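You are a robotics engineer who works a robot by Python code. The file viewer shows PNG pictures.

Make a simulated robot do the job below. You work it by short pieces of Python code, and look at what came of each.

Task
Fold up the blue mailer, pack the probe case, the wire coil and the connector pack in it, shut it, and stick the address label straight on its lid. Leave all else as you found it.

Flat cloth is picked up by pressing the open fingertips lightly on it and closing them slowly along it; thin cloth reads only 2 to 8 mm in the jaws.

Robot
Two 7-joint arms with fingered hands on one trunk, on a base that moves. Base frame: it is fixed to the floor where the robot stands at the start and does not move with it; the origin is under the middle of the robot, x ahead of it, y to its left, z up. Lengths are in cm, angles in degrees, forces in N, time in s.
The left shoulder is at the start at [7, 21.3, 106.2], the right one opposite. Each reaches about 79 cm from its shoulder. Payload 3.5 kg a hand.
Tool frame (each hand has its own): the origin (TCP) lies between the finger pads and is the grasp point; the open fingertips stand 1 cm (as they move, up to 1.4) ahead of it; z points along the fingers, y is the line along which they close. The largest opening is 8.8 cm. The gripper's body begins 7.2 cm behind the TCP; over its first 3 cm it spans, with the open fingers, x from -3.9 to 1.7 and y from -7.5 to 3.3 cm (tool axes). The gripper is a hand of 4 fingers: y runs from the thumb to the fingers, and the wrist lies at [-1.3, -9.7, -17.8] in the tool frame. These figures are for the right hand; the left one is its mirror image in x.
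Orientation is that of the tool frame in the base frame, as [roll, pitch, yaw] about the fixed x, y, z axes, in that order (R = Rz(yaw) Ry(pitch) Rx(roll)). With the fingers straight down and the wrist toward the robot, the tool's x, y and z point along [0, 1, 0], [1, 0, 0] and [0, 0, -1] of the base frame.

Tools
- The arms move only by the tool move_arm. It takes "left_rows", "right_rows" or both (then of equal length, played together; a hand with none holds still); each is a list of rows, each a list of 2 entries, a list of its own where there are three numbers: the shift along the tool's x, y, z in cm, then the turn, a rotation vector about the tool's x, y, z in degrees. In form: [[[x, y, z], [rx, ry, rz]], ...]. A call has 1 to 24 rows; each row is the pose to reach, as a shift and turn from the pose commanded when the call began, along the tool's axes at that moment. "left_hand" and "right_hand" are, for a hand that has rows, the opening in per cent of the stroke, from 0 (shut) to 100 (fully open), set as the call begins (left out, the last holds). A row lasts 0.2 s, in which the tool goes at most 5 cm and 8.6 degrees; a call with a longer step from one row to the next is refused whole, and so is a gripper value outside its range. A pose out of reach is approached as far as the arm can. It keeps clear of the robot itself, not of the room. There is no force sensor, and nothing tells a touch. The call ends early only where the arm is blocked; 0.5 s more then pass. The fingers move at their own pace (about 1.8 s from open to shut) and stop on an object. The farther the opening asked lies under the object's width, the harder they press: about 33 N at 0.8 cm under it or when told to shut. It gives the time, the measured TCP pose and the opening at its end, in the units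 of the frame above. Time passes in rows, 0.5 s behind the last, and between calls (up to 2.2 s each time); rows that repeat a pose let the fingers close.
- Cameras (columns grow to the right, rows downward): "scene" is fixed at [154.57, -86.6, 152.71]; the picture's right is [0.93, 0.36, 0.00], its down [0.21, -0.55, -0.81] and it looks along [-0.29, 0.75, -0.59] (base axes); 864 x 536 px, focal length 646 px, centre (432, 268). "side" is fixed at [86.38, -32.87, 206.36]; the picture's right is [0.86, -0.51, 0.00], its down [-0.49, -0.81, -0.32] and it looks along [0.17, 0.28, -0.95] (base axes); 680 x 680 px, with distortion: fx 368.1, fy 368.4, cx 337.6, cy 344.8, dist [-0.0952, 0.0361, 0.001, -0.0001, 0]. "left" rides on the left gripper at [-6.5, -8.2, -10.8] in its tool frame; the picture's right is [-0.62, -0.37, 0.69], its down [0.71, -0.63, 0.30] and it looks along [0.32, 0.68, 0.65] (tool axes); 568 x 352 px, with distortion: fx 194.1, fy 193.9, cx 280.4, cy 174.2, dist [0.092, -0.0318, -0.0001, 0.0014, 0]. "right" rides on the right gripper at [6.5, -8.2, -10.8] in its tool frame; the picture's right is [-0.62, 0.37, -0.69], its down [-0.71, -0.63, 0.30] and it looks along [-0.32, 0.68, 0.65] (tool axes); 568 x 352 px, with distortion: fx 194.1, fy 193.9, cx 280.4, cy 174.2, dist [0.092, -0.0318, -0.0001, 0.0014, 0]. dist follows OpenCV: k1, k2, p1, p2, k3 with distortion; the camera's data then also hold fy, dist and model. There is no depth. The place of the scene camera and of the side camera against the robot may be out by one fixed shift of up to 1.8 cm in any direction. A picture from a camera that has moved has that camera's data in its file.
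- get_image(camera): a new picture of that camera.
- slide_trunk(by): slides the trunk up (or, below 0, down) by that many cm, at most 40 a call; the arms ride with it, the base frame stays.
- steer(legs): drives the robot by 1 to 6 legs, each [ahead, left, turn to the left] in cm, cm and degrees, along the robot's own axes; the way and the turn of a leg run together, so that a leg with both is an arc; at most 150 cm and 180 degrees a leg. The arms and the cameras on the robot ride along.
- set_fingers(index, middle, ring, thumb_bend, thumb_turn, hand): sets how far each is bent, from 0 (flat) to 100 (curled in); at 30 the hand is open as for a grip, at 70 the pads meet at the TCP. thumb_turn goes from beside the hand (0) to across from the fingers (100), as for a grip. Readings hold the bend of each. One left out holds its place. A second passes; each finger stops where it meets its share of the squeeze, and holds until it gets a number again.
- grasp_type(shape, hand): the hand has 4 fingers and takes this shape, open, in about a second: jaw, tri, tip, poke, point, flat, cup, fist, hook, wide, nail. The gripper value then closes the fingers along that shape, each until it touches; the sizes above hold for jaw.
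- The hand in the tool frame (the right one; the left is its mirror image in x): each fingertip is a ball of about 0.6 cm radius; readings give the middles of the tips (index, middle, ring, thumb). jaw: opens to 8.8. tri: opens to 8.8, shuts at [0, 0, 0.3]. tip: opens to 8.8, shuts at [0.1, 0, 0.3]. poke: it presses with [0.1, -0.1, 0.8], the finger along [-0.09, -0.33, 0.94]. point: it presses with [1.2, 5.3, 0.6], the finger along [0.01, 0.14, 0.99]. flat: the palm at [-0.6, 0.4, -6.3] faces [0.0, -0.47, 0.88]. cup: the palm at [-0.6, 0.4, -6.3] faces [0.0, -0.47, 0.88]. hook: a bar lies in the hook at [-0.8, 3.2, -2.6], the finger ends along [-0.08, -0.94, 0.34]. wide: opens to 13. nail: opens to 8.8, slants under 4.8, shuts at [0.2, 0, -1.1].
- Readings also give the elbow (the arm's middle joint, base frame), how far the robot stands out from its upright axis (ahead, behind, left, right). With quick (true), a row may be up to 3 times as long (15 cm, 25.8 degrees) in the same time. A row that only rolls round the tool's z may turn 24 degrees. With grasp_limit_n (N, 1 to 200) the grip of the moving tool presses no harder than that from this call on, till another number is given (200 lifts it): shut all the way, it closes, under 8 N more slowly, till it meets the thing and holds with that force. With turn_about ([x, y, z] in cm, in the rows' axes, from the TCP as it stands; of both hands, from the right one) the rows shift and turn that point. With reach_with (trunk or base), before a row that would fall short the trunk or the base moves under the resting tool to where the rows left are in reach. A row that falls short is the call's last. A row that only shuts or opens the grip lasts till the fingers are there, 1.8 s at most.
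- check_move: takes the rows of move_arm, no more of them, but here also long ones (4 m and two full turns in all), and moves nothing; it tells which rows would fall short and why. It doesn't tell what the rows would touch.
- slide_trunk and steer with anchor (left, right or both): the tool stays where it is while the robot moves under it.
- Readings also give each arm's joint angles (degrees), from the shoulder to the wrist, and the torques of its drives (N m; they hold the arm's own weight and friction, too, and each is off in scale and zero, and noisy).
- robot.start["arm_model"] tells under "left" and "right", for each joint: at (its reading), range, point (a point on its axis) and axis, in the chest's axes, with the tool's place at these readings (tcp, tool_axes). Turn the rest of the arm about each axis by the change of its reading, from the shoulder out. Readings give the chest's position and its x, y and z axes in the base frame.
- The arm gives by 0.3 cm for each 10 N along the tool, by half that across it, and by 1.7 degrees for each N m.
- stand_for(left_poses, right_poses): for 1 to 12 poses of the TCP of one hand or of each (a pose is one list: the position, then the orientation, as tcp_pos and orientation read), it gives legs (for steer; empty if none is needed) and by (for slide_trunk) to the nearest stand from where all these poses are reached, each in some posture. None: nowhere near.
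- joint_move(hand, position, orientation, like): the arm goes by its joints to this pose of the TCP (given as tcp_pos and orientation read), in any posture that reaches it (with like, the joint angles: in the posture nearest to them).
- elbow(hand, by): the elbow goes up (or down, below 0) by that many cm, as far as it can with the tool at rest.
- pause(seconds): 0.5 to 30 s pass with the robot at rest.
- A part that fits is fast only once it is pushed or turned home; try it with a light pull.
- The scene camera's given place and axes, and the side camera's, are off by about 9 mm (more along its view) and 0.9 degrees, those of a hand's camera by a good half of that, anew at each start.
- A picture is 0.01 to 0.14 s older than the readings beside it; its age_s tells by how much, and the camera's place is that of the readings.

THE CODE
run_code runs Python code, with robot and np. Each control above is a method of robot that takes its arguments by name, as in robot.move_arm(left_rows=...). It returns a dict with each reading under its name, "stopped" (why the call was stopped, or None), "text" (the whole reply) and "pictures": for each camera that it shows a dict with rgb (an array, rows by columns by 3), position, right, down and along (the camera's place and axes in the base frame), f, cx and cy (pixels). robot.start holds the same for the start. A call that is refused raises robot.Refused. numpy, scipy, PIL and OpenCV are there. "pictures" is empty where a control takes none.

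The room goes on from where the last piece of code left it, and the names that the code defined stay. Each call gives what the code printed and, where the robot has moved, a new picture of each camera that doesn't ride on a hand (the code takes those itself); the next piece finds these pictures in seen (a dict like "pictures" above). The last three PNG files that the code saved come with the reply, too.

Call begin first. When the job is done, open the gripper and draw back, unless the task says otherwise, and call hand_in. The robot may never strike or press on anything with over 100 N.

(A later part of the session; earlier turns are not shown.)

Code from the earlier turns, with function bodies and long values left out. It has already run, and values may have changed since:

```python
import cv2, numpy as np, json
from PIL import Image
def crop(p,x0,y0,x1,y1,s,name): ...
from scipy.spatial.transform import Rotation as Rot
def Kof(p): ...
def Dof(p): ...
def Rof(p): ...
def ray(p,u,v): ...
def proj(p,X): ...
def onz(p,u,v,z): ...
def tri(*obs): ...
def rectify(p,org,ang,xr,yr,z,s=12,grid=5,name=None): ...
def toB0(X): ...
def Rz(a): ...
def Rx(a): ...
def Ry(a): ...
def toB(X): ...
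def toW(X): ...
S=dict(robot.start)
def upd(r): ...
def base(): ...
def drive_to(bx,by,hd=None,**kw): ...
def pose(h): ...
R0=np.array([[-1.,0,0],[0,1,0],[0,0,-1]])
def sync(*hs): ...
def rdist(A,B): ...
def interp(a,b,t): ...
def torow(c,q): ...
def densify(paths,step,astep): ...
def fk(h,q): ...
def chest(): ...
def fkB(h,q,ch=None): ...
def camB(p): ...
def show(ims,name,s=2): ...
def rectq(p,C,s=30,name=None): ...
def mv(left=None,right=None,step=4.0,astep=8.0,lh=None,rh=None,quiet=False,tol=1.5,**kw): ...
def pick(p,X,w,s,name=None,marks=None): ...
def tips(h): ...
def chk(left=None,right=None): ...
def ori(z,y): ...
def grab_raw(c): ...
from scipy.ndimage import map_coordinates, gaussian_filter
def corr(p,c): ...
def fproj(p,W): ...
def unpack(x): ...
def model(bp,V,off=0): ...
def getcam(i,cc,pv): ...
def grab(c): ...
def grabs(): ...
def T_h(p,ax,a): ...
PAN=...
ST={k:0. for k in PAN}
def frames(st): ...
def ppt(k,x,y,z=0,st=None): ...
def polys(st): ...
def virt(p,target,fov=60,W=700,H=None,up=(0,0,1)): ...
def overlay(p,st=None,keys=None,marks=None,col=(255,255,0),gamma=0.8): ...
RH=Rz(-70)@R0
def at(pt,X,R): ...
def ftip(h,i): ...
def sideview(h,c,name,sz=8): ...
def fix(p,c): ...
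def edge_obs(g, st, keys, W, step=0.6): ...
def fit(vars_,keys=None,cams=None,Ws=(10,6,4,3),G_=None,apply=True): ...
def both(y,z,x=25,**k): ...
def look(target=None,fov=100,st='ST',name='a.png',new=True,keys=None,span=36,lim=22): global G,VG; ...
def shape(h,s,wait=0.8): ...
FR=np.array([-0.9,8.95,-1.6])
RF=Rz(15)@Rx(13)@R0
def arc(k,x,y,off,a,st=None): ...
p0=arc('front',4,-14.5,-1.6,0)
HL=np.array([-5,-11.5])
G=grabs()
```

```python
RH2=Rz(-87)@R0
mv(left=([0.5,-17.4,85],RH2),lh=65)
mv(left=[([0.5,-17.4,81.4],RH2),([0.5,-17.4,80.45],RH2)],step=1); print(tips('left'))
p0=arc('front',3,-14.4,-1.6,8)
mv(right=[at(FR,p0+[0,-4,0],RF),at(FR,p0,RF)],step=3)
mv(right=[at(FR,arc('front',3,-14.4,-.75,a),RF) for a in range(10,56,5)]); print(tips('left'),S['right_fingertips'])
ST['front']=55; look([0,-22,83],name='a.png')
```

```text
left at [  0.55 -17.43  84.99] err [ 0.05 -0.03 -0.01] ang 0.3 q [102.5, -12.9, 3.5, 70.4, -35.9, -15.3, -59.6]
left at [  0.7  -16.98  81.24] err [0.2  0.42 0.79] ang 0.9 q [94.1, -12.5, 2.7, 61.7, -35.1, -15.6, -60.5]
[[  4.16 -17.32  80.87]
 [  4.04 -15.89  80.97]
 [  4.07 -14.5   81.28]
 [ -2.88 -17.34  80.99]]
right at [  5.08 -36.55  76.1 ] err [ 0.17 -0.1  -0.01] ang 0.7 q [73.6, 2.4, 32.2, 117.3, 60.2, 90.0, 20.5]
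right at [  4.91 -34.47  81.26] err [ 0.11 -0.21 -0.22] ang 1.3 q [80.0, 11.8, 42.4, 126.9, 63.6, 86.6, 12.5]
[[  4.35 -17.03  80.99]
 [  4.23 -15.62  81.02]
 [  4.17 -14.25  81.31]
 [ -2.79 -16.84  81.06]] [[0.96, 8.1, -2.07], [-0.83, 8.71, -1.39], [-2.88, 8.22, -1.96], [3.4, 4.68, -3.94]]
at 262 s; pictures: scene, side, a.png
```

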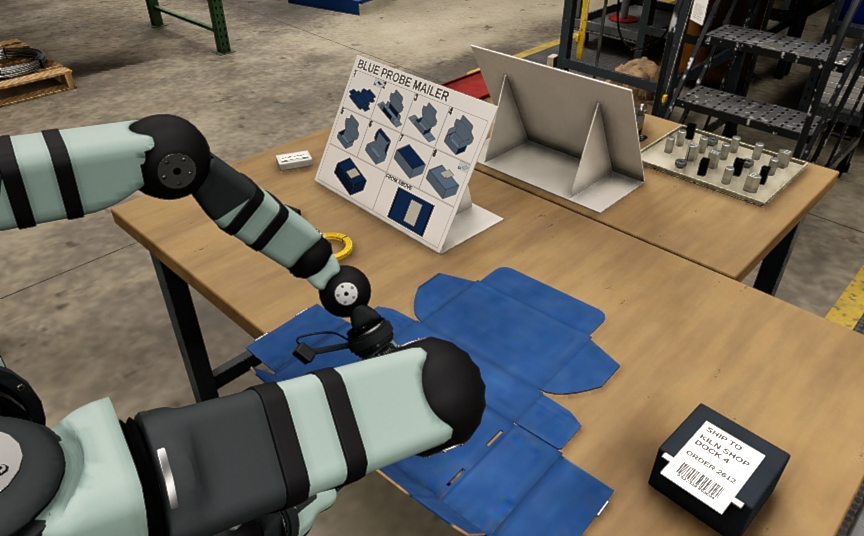

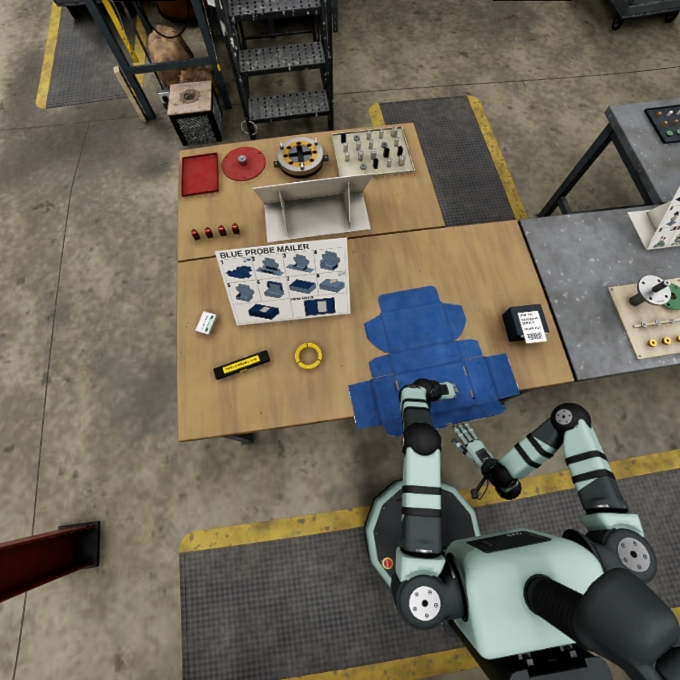

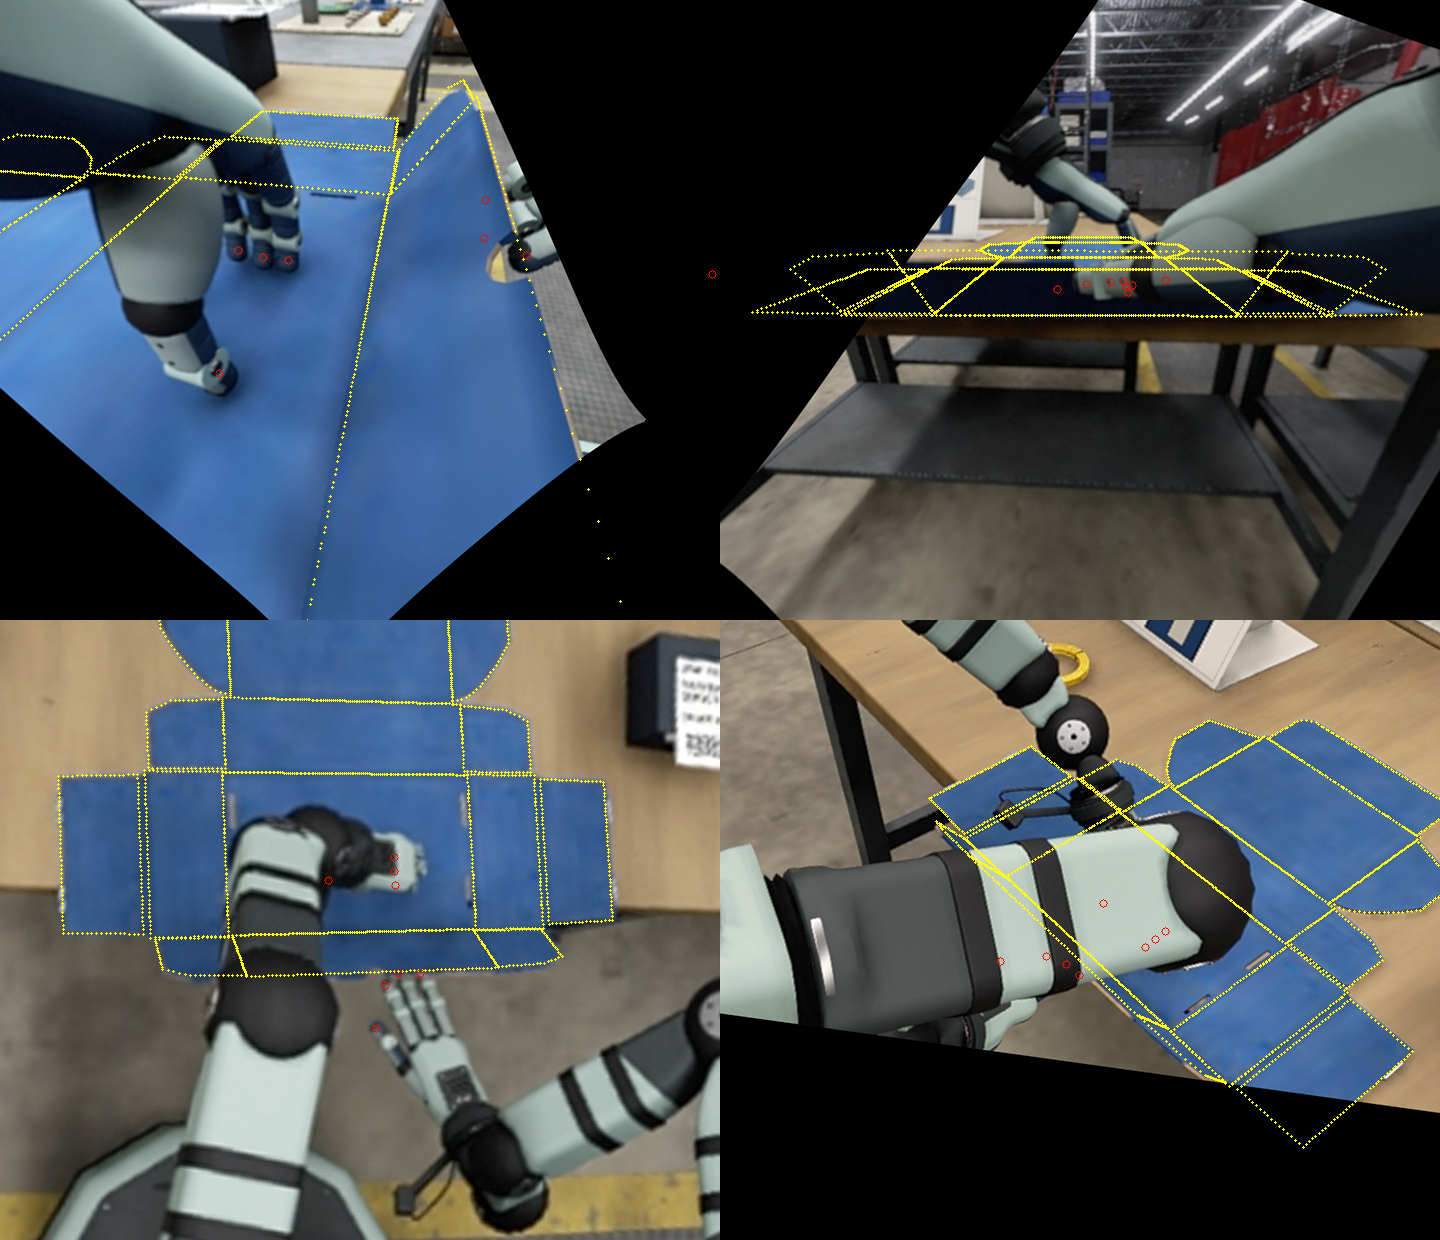

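```python
mv(right=[at(FR,arc('front',3,-14.4,-.75,a),RF) for a in range(58,104,5)]); print(tips('left'),S['right_fingertips'])
ST['front']=98; G=grabs(); fit(['x','y','th','front']); look([0,-22,83],name='a.png',new=False)
mv(right=[at(FR,arc('front',3,-14.4,-.75,a),RF) for a in range(95,30,-10)])
ST['front']=65; look([0,-22,83],name='b.png')
```

```text
right at [  4.55 -29.59  83.09] err [-0.   -0.16  0.05] ang 1.5 q [100.5, -8.2, 21.8, 125.3, 34.1, 73.6, 15.8]
[[  3.91 -17.21  80.78]
 [  3.94 -15.8   80.85]
 [  4.06 -14.39  81.14]
 [ -2.33 -16.92  80.93]] [[0.96, 8.1, -2.07], [-0.92, 8.98, -1.78], [-2.68, 8.19, -2.0], [3.4, 4.68, -3.94]]
fit {'x': -0.06, 'y': -13.14, 'th': 3.81, 'front': 94.47} rms 0.39 {'tuck': 118, 'front': 16, 'siR': 85, 'flR': 63, 'lid': 3, 'ebL': 32, 'flL': 62, 'ebR': 39, 'siL': 37, 'soR': 1, 'soL': 1}
right at [  5.31 -35.04  79.74] err [ 0.17 -0.12 -0.03] ang 0.7 q [84.2, 5.0, 29.8, 125.7, 39.6, 87.5, 2.8]
at 266 s; pictures: scene, side, a.png, b.png
```

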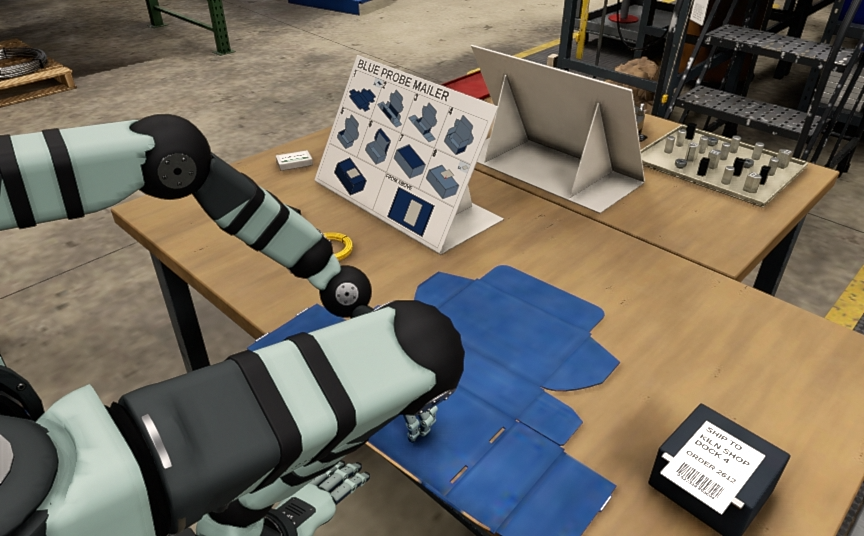

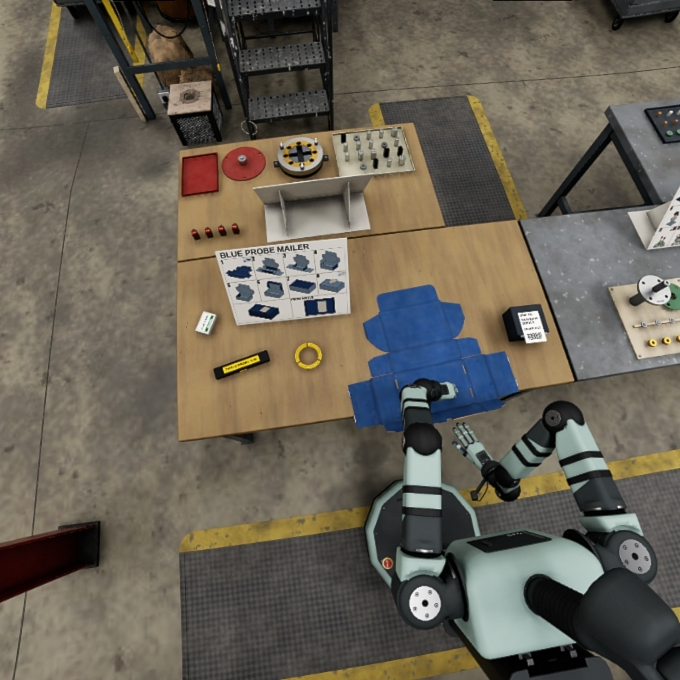

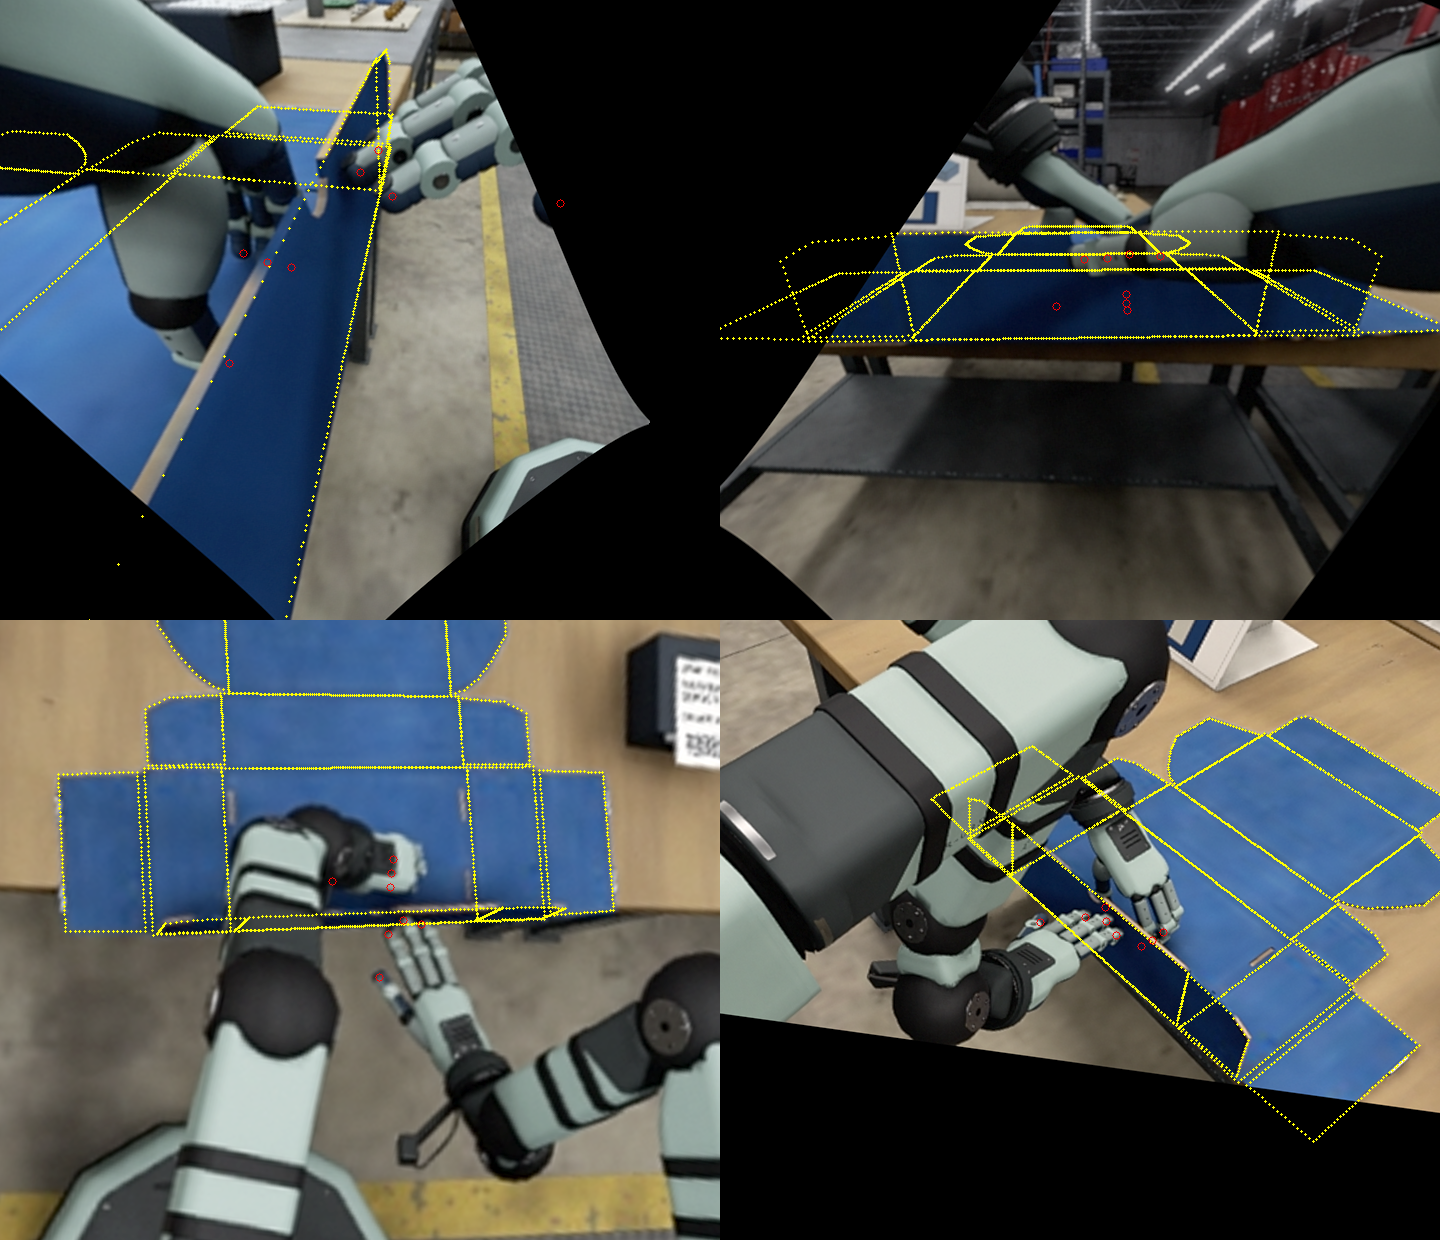

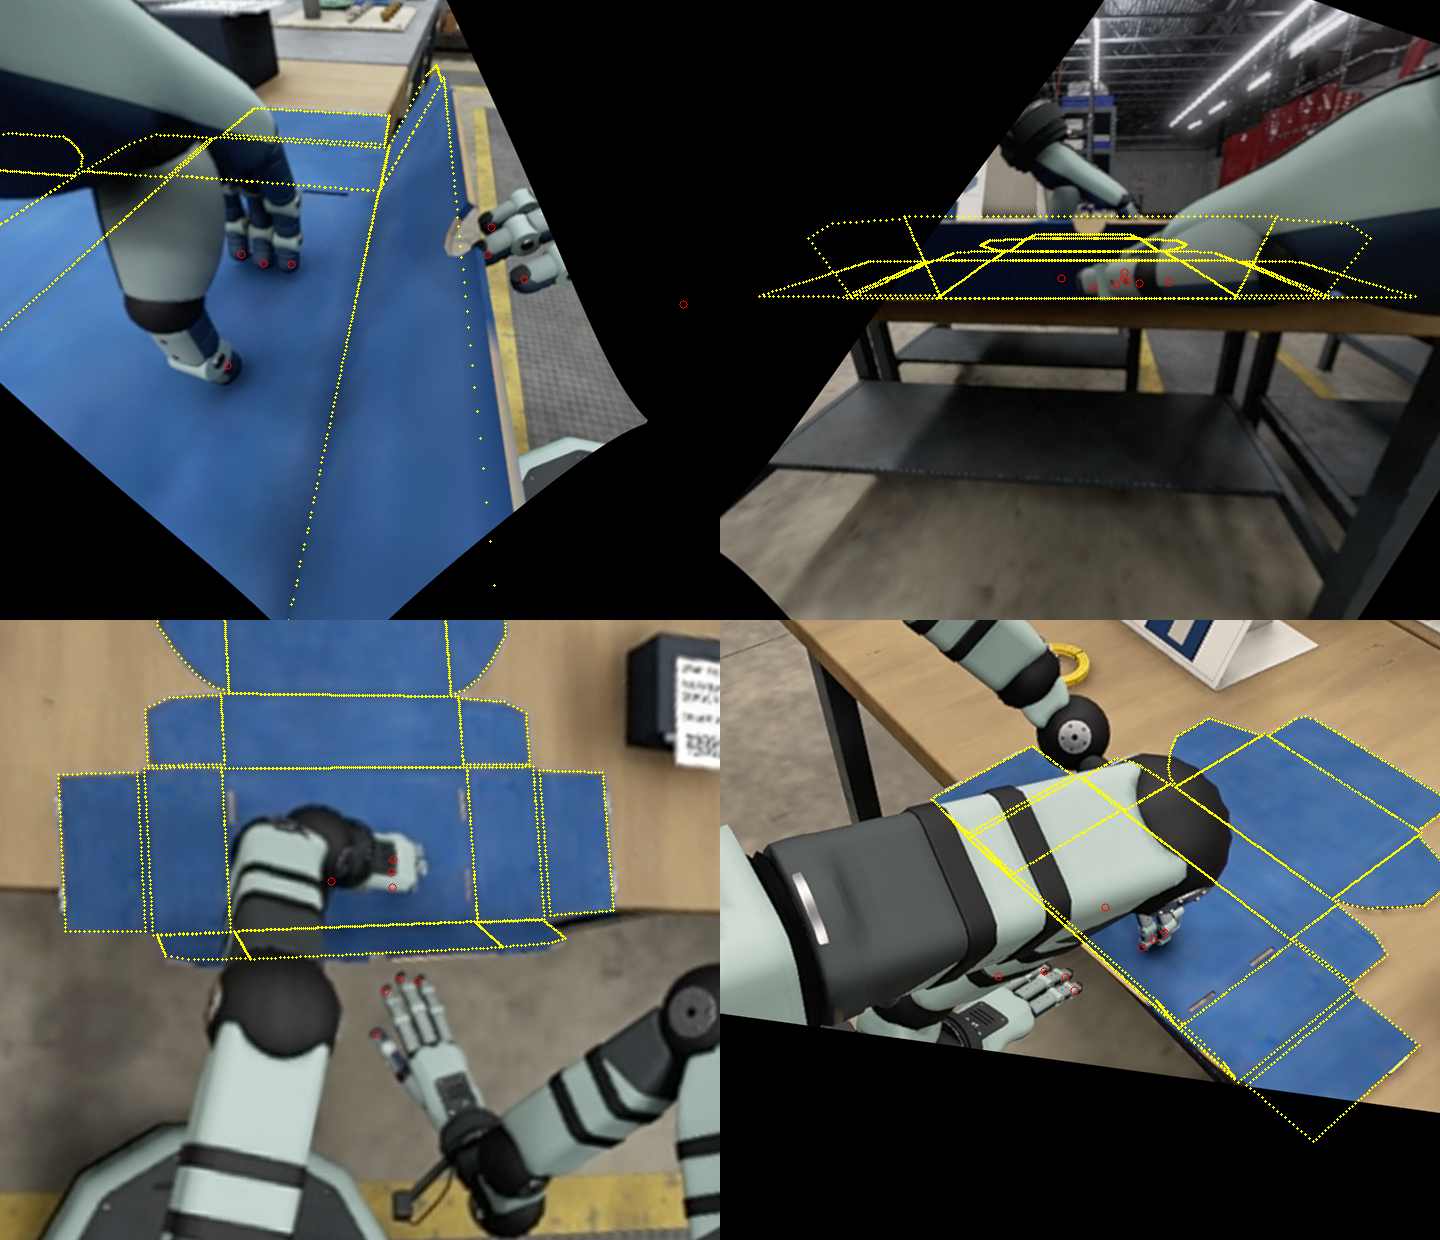

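```python
ST['front']=61; fit(['x','y','th','front'])
mv(left=[([0.5,-17.4,83],RH2),([0,-13,83],RH2),([0,-13,81.4],RH2)],step=2,lh=65,quiet=True); mv(left=([0,-13,80.35],RH2),step=.6)
mv(right=[at(FR,arc('front',3.5,-14.4,-.75,a),RF) for a in range(50,134,5)]); print(tips('left'),tips('right'))
ST['front']=127; G=grabs(); fit(['x','y','th','front']); look([0,-18,83],name='a.png',new=False)
mv(right=[at(FR,arc('front',3.5,-14.4,-.75,a),RF) for a in range(120,50,-10)])
ST['front']=88; G=grabs(); fit(['x','y','th','front']); look([0,-20,83],name='b.png',new=False)
```

```text
fit {'x': -0.06, 'y': -13.13, 'th': 3.84, 'front': 61.5} rms 0.43 {'tuck': 103, 'efR': 16, 'front': 69, 'siR': 84, 'siL': 61, 'flR': 63, 'lid': 3, 'bottom': 17, 'flL': 56, 'ebR': 38, 'efL': 15, 'ebL': 18, 'soR': 1, 'soL': 1}
left at [  0.12 -12.72  81.21] err [0.12 0.28 0.86] ang 1.0 q [84.9, -8.4, 10.6, 40.2, -30.8, -33.3, -61.8]
right at [  5.08 -26.09  82.18] err [ 0.03 -0.11  0.12] ang 0.7 q [103.1, -8.1, 14.0, 120.1, 10.9, 68.1, -2.0]
[[  3.78 -12.65  81.01]
 [  3.71 -11.25  80.91]
 [  3.63  -9.8   81.27]
 [ -3.35 -12.46  80.93]] [[  2.18 -19.2   86.05]
 [  3.56 -17.68  86.13]
 [  5.66 -18.12  85.98]
 [  0.85 -23.47  87.1 ]]
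fit {'x': 0.03, 'y': -12.96, 'th': 4.16, 'front': 122.53} rms 0.51 {'front': 67, 'siR': 98, 'bottom': 41, 'tuck': 131, 'soR': 3, 'efR': 14, 'lid': 7, 'flL': 75, 'flR': 63, 'soL': 3, 'ebR': 39, 'siL': 35, 'ebL': 19}
right at [  5.96 -33.02  81.8 ] err [ 0.27 -0.09 -0.02] ang 0.1 q [92.8, 3.7, 24.3, 128.5, 23.6, 83.3, -6.5]
fit {'x': 0.02, 'y': -12.96, 'th': 4.06, 'front': 89.51} rms 0.62 {'tuck': 106, 'efR': 10, 'front': 37, 'siR': 108, 'flR': 63, 'lid': 2, 'flL': 36, 'soR': 4, 'ebR': 39, 'siL': 48, 'efL': 5, 'bottom': 26, 'ebL': 19, 'soL': 6}
at 275 s; pictures: scene, side, a.png, b.png
```

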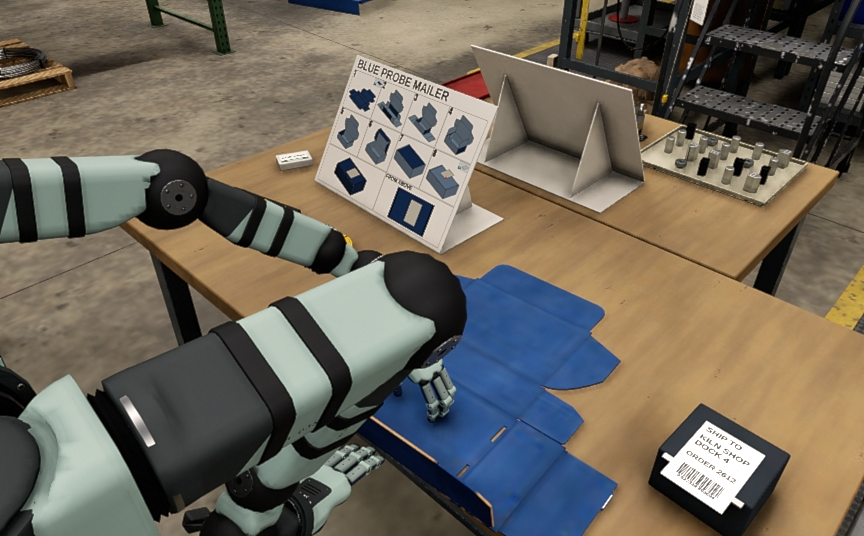

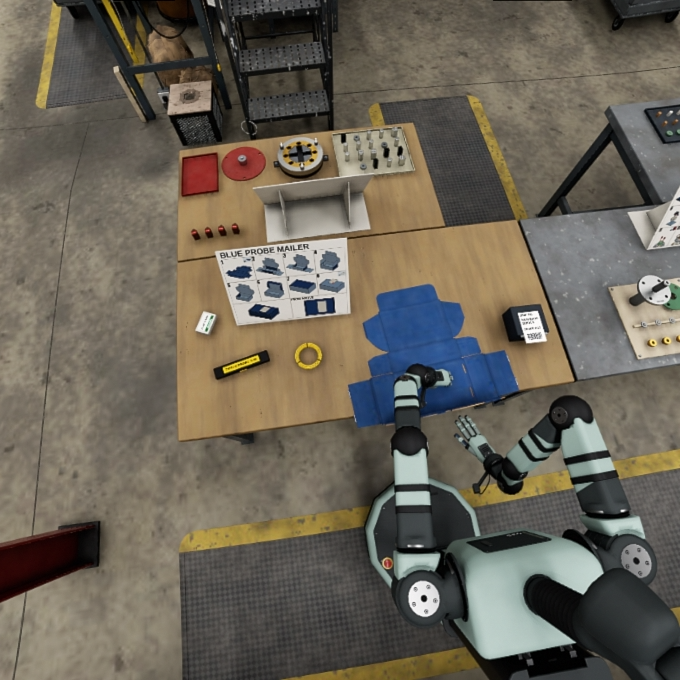

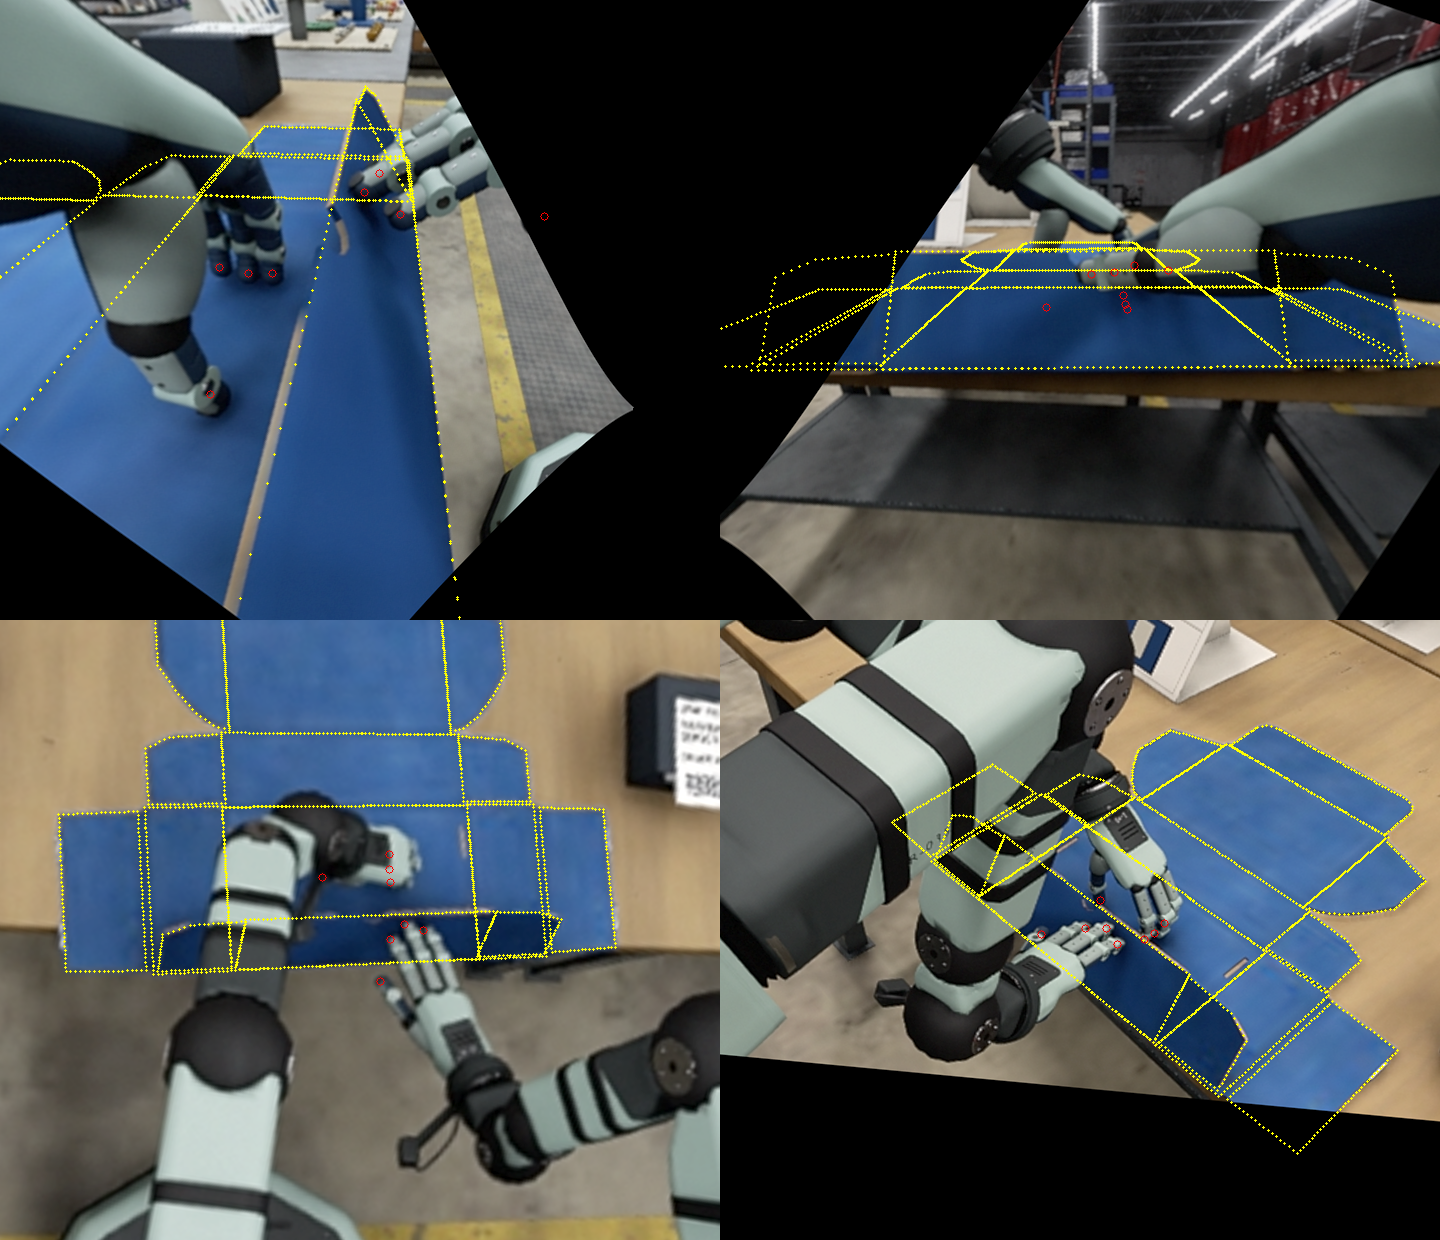

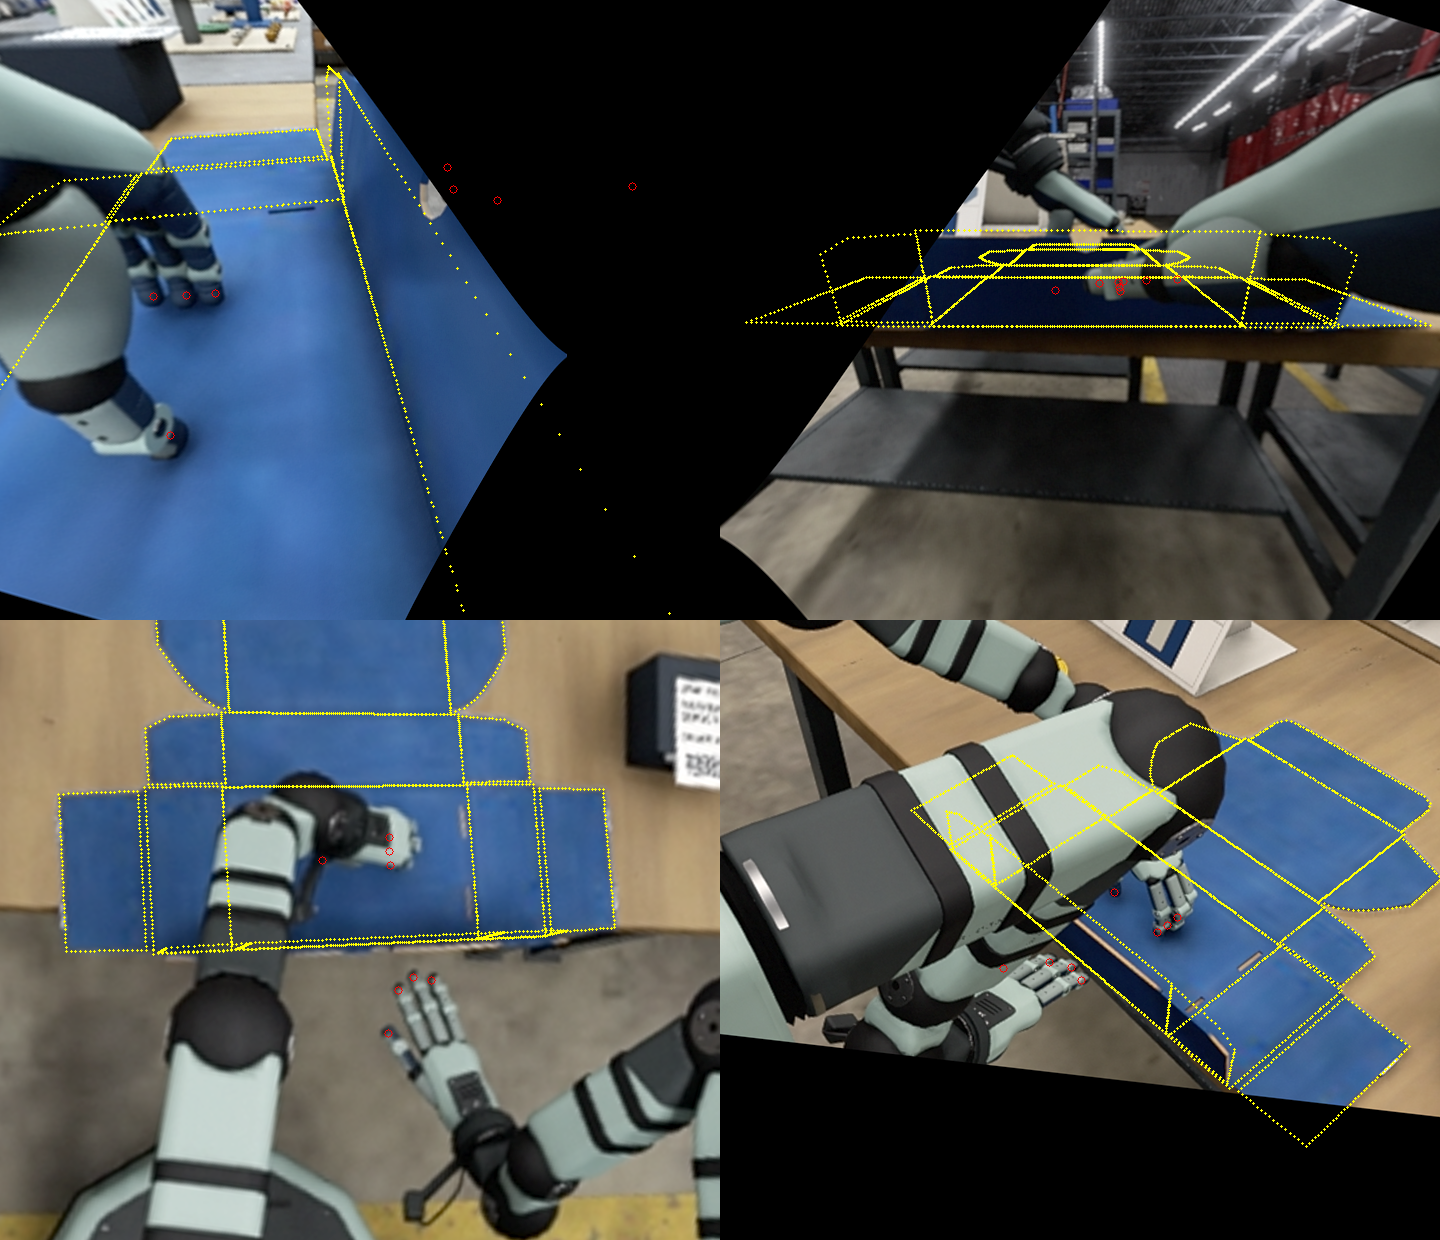

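```python
from matplotlib.path import Path as MPath
```

```text
Traceback (most recent call last):
  File "code34", line 2, in <module>
    from matplotlib.path import Path as MPath
ModuleNotFoundError: No module named 'matplotlib'
at 275 s; pictures: none, as the robot has not moved
```

```python
def inpoly(P_,q):
    P_=np.array(P_);x,y=q[:,0],q[:,1];ins=np.zeros(len(q),bool)
    for a,b in zip(P_,np.roll(P_,-1,0)):
        if a[1]!=b[1]: ins^=((a[1]>y)!=(b[1]>y))&(x<(b[0]-a[0])*(y-a[1])/(b[1]-a[1])+a[0])
    return ins
def visible(o,W,F,skip):
    vis=np.ones(len(W),bool)
    for k,T in F.items():
        if k==skip: continue
        oo=T[:3,:3].T@(o-T[:3,3]); ww=(W-T[:3,3])@T[:3,:3]
        den=oo[2]-ww[:,2]; t=oo[2]/np.where(abs(den)<1e-9,1e-9,den); q=oo+(ww-oo)*t[:,None]
        vis&=~((t>0)&(np.linalg.norm(ww-oo,axis=1)*(1-t)>0.6)&inpoly(PAN[k][3],q))
    return vis
def free_pts(k,step=0.5):
    poly=np.array(PAN[k][3],float); par,p,ax,_=PAN[k]; out=[];dd=[]
    for a,b in zip(poly,np.roll(poly,-1,0)):
        L=np.linalg.norm(b-a)
        if L<1: continue
        if p is not None:
            i=1 if ax[0] else 0
            if abs(a[i]-p[i])<.01 and abs(b[i]-p[i])<.01: continue
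        q=a+np.arange(0.25,L,step)[:,None]*(b-a)/L; out.append(q); dd.append(np.tile((b-a)/L,(len(q),1)))
    return np.vstack(out),np.vstack(dd)
def escore(st,keys,gs):
    F=frames(st); tot=0
    for k in keys:
        q,d=free_pts(k); W=np.c_[q,np.zeros(len(q))]@F[k][:3,:3].T+F[k][:3,3]; Wd=np.c_[d,np.zeros(len(q))]@F[k][:3,:3].T
        for g in gs:
            if 'gx' not in g:
                im=gaussian_filter(np.sqrt(g['rgb'].astype(float)),(0.7,0.7,0)); ch=np.dstack([im.mean(2)*0.7,(im[...,0]-im[...,2])]); g['gy'],g['gx']=np.gradient(ch,axis=(0,1))
            u=fproj(g,W);t=fproj(g,W+0.2*Wd)-u;H_,W_=g['rgb'].shape[:2]
            ok=np.isfinite(u+t).all(1); ok[ok]=(u[ok,0]>1)&(u[ok,0]<W_-2)&(u[ok,1]>1)&(u[ok,1]<H_-2); ok&=visible(g['position'],W,F,k)
            if not ok.any(): continue
            u=u[ok];t=t[ok];t/=np.linalg.norm(t,axis=1)[:,None]+1e-9; s=0
            gn=0;gt=0
            for c in range(2):
                gx=map_coordinates(g['gx'][...,c],u[:,::-1].T,order=1);gy=map_coordinates(g['gy'][...,c],u[:,::-1].T,order=1)
                gn=gn+(gx*t[:,1]-gy*t[:,0])**2; gt=gt+(gx*t[:,0]+gy*t[:,1])**2
            tot+=np.tanh(np.clip(np.sqrt(gn)-2.5*np.sqrt(gt),0,None)/0.6).sum()
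    return tot
def scan(k,lo,hi,keys=None,cams=None,apply=True,step=1.0):
    gs=[G[c] for c in (cams or G)]; A=np.arange(lo,hi+.01,step); st=dict(ST); sc_=[]
    for a in A:
        st[k]=a; sc_.append(escore(st,keys or [k],gs))
    sc_=np.array(sc_); sm=gaussian_filter(sc_,0.8,mode='nearest')
    pk=[i for i in range(len(A)) if sm[i]>=sm[max(i-1,0)] and sm[i]>=sm[min(i+1,len(A)-1)]]; pk.sort(key=lambda i:-sm[i])
    print('scan',k,[(round(float(A[i]),1),round(float(sm[i]))) for i in pk[:3]],'med',round(float(np.median(sm))))
    if apply: ST[k]=float(A[pk[0]])
scan('front',60,110,keys=['front','efR','efL'])
mv(right=[at(FR,arc('front',3.5,-14.4,-.75,a),RF) for a in list(range(70,138,6))+[138,138]])
ST['front']=130; G=grabs(); scan('front',110,150,keys=['front','efR','efL'])
mv(right=[at(FR,arc('front',3.5,-14.4,-.75,a),RF) for a in range(130,50,-10)])
G=grabs(); scan('front',60,110,keys=['front','efR','efL']); look([0,-20,83],new=False)
```

```text
scan front [(83.0, 154), (80.0, 150), (62.0, 103)] med 71
right at [  5.19 -25.24  81.77] err [ 0.1  -0.14  0.24] ang 0.6 q [102.8, -9.0, 12.4, 117.9, 8.7, 66.7, -2.5]
scan front [(131.0, 183), (146.0, 125)] med 124
right at [  5.79 -33.09  81.75] err [ 0.14 -0.15 -0.07] ang 0.2 q [92.2, 4.9, 26.0, 128.6, 26.9, 83.4, -5.3]
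scan front [(93.0, 172), (62.0, 97)] med 88
at 280 s; pictures: scene, side, a.png
```

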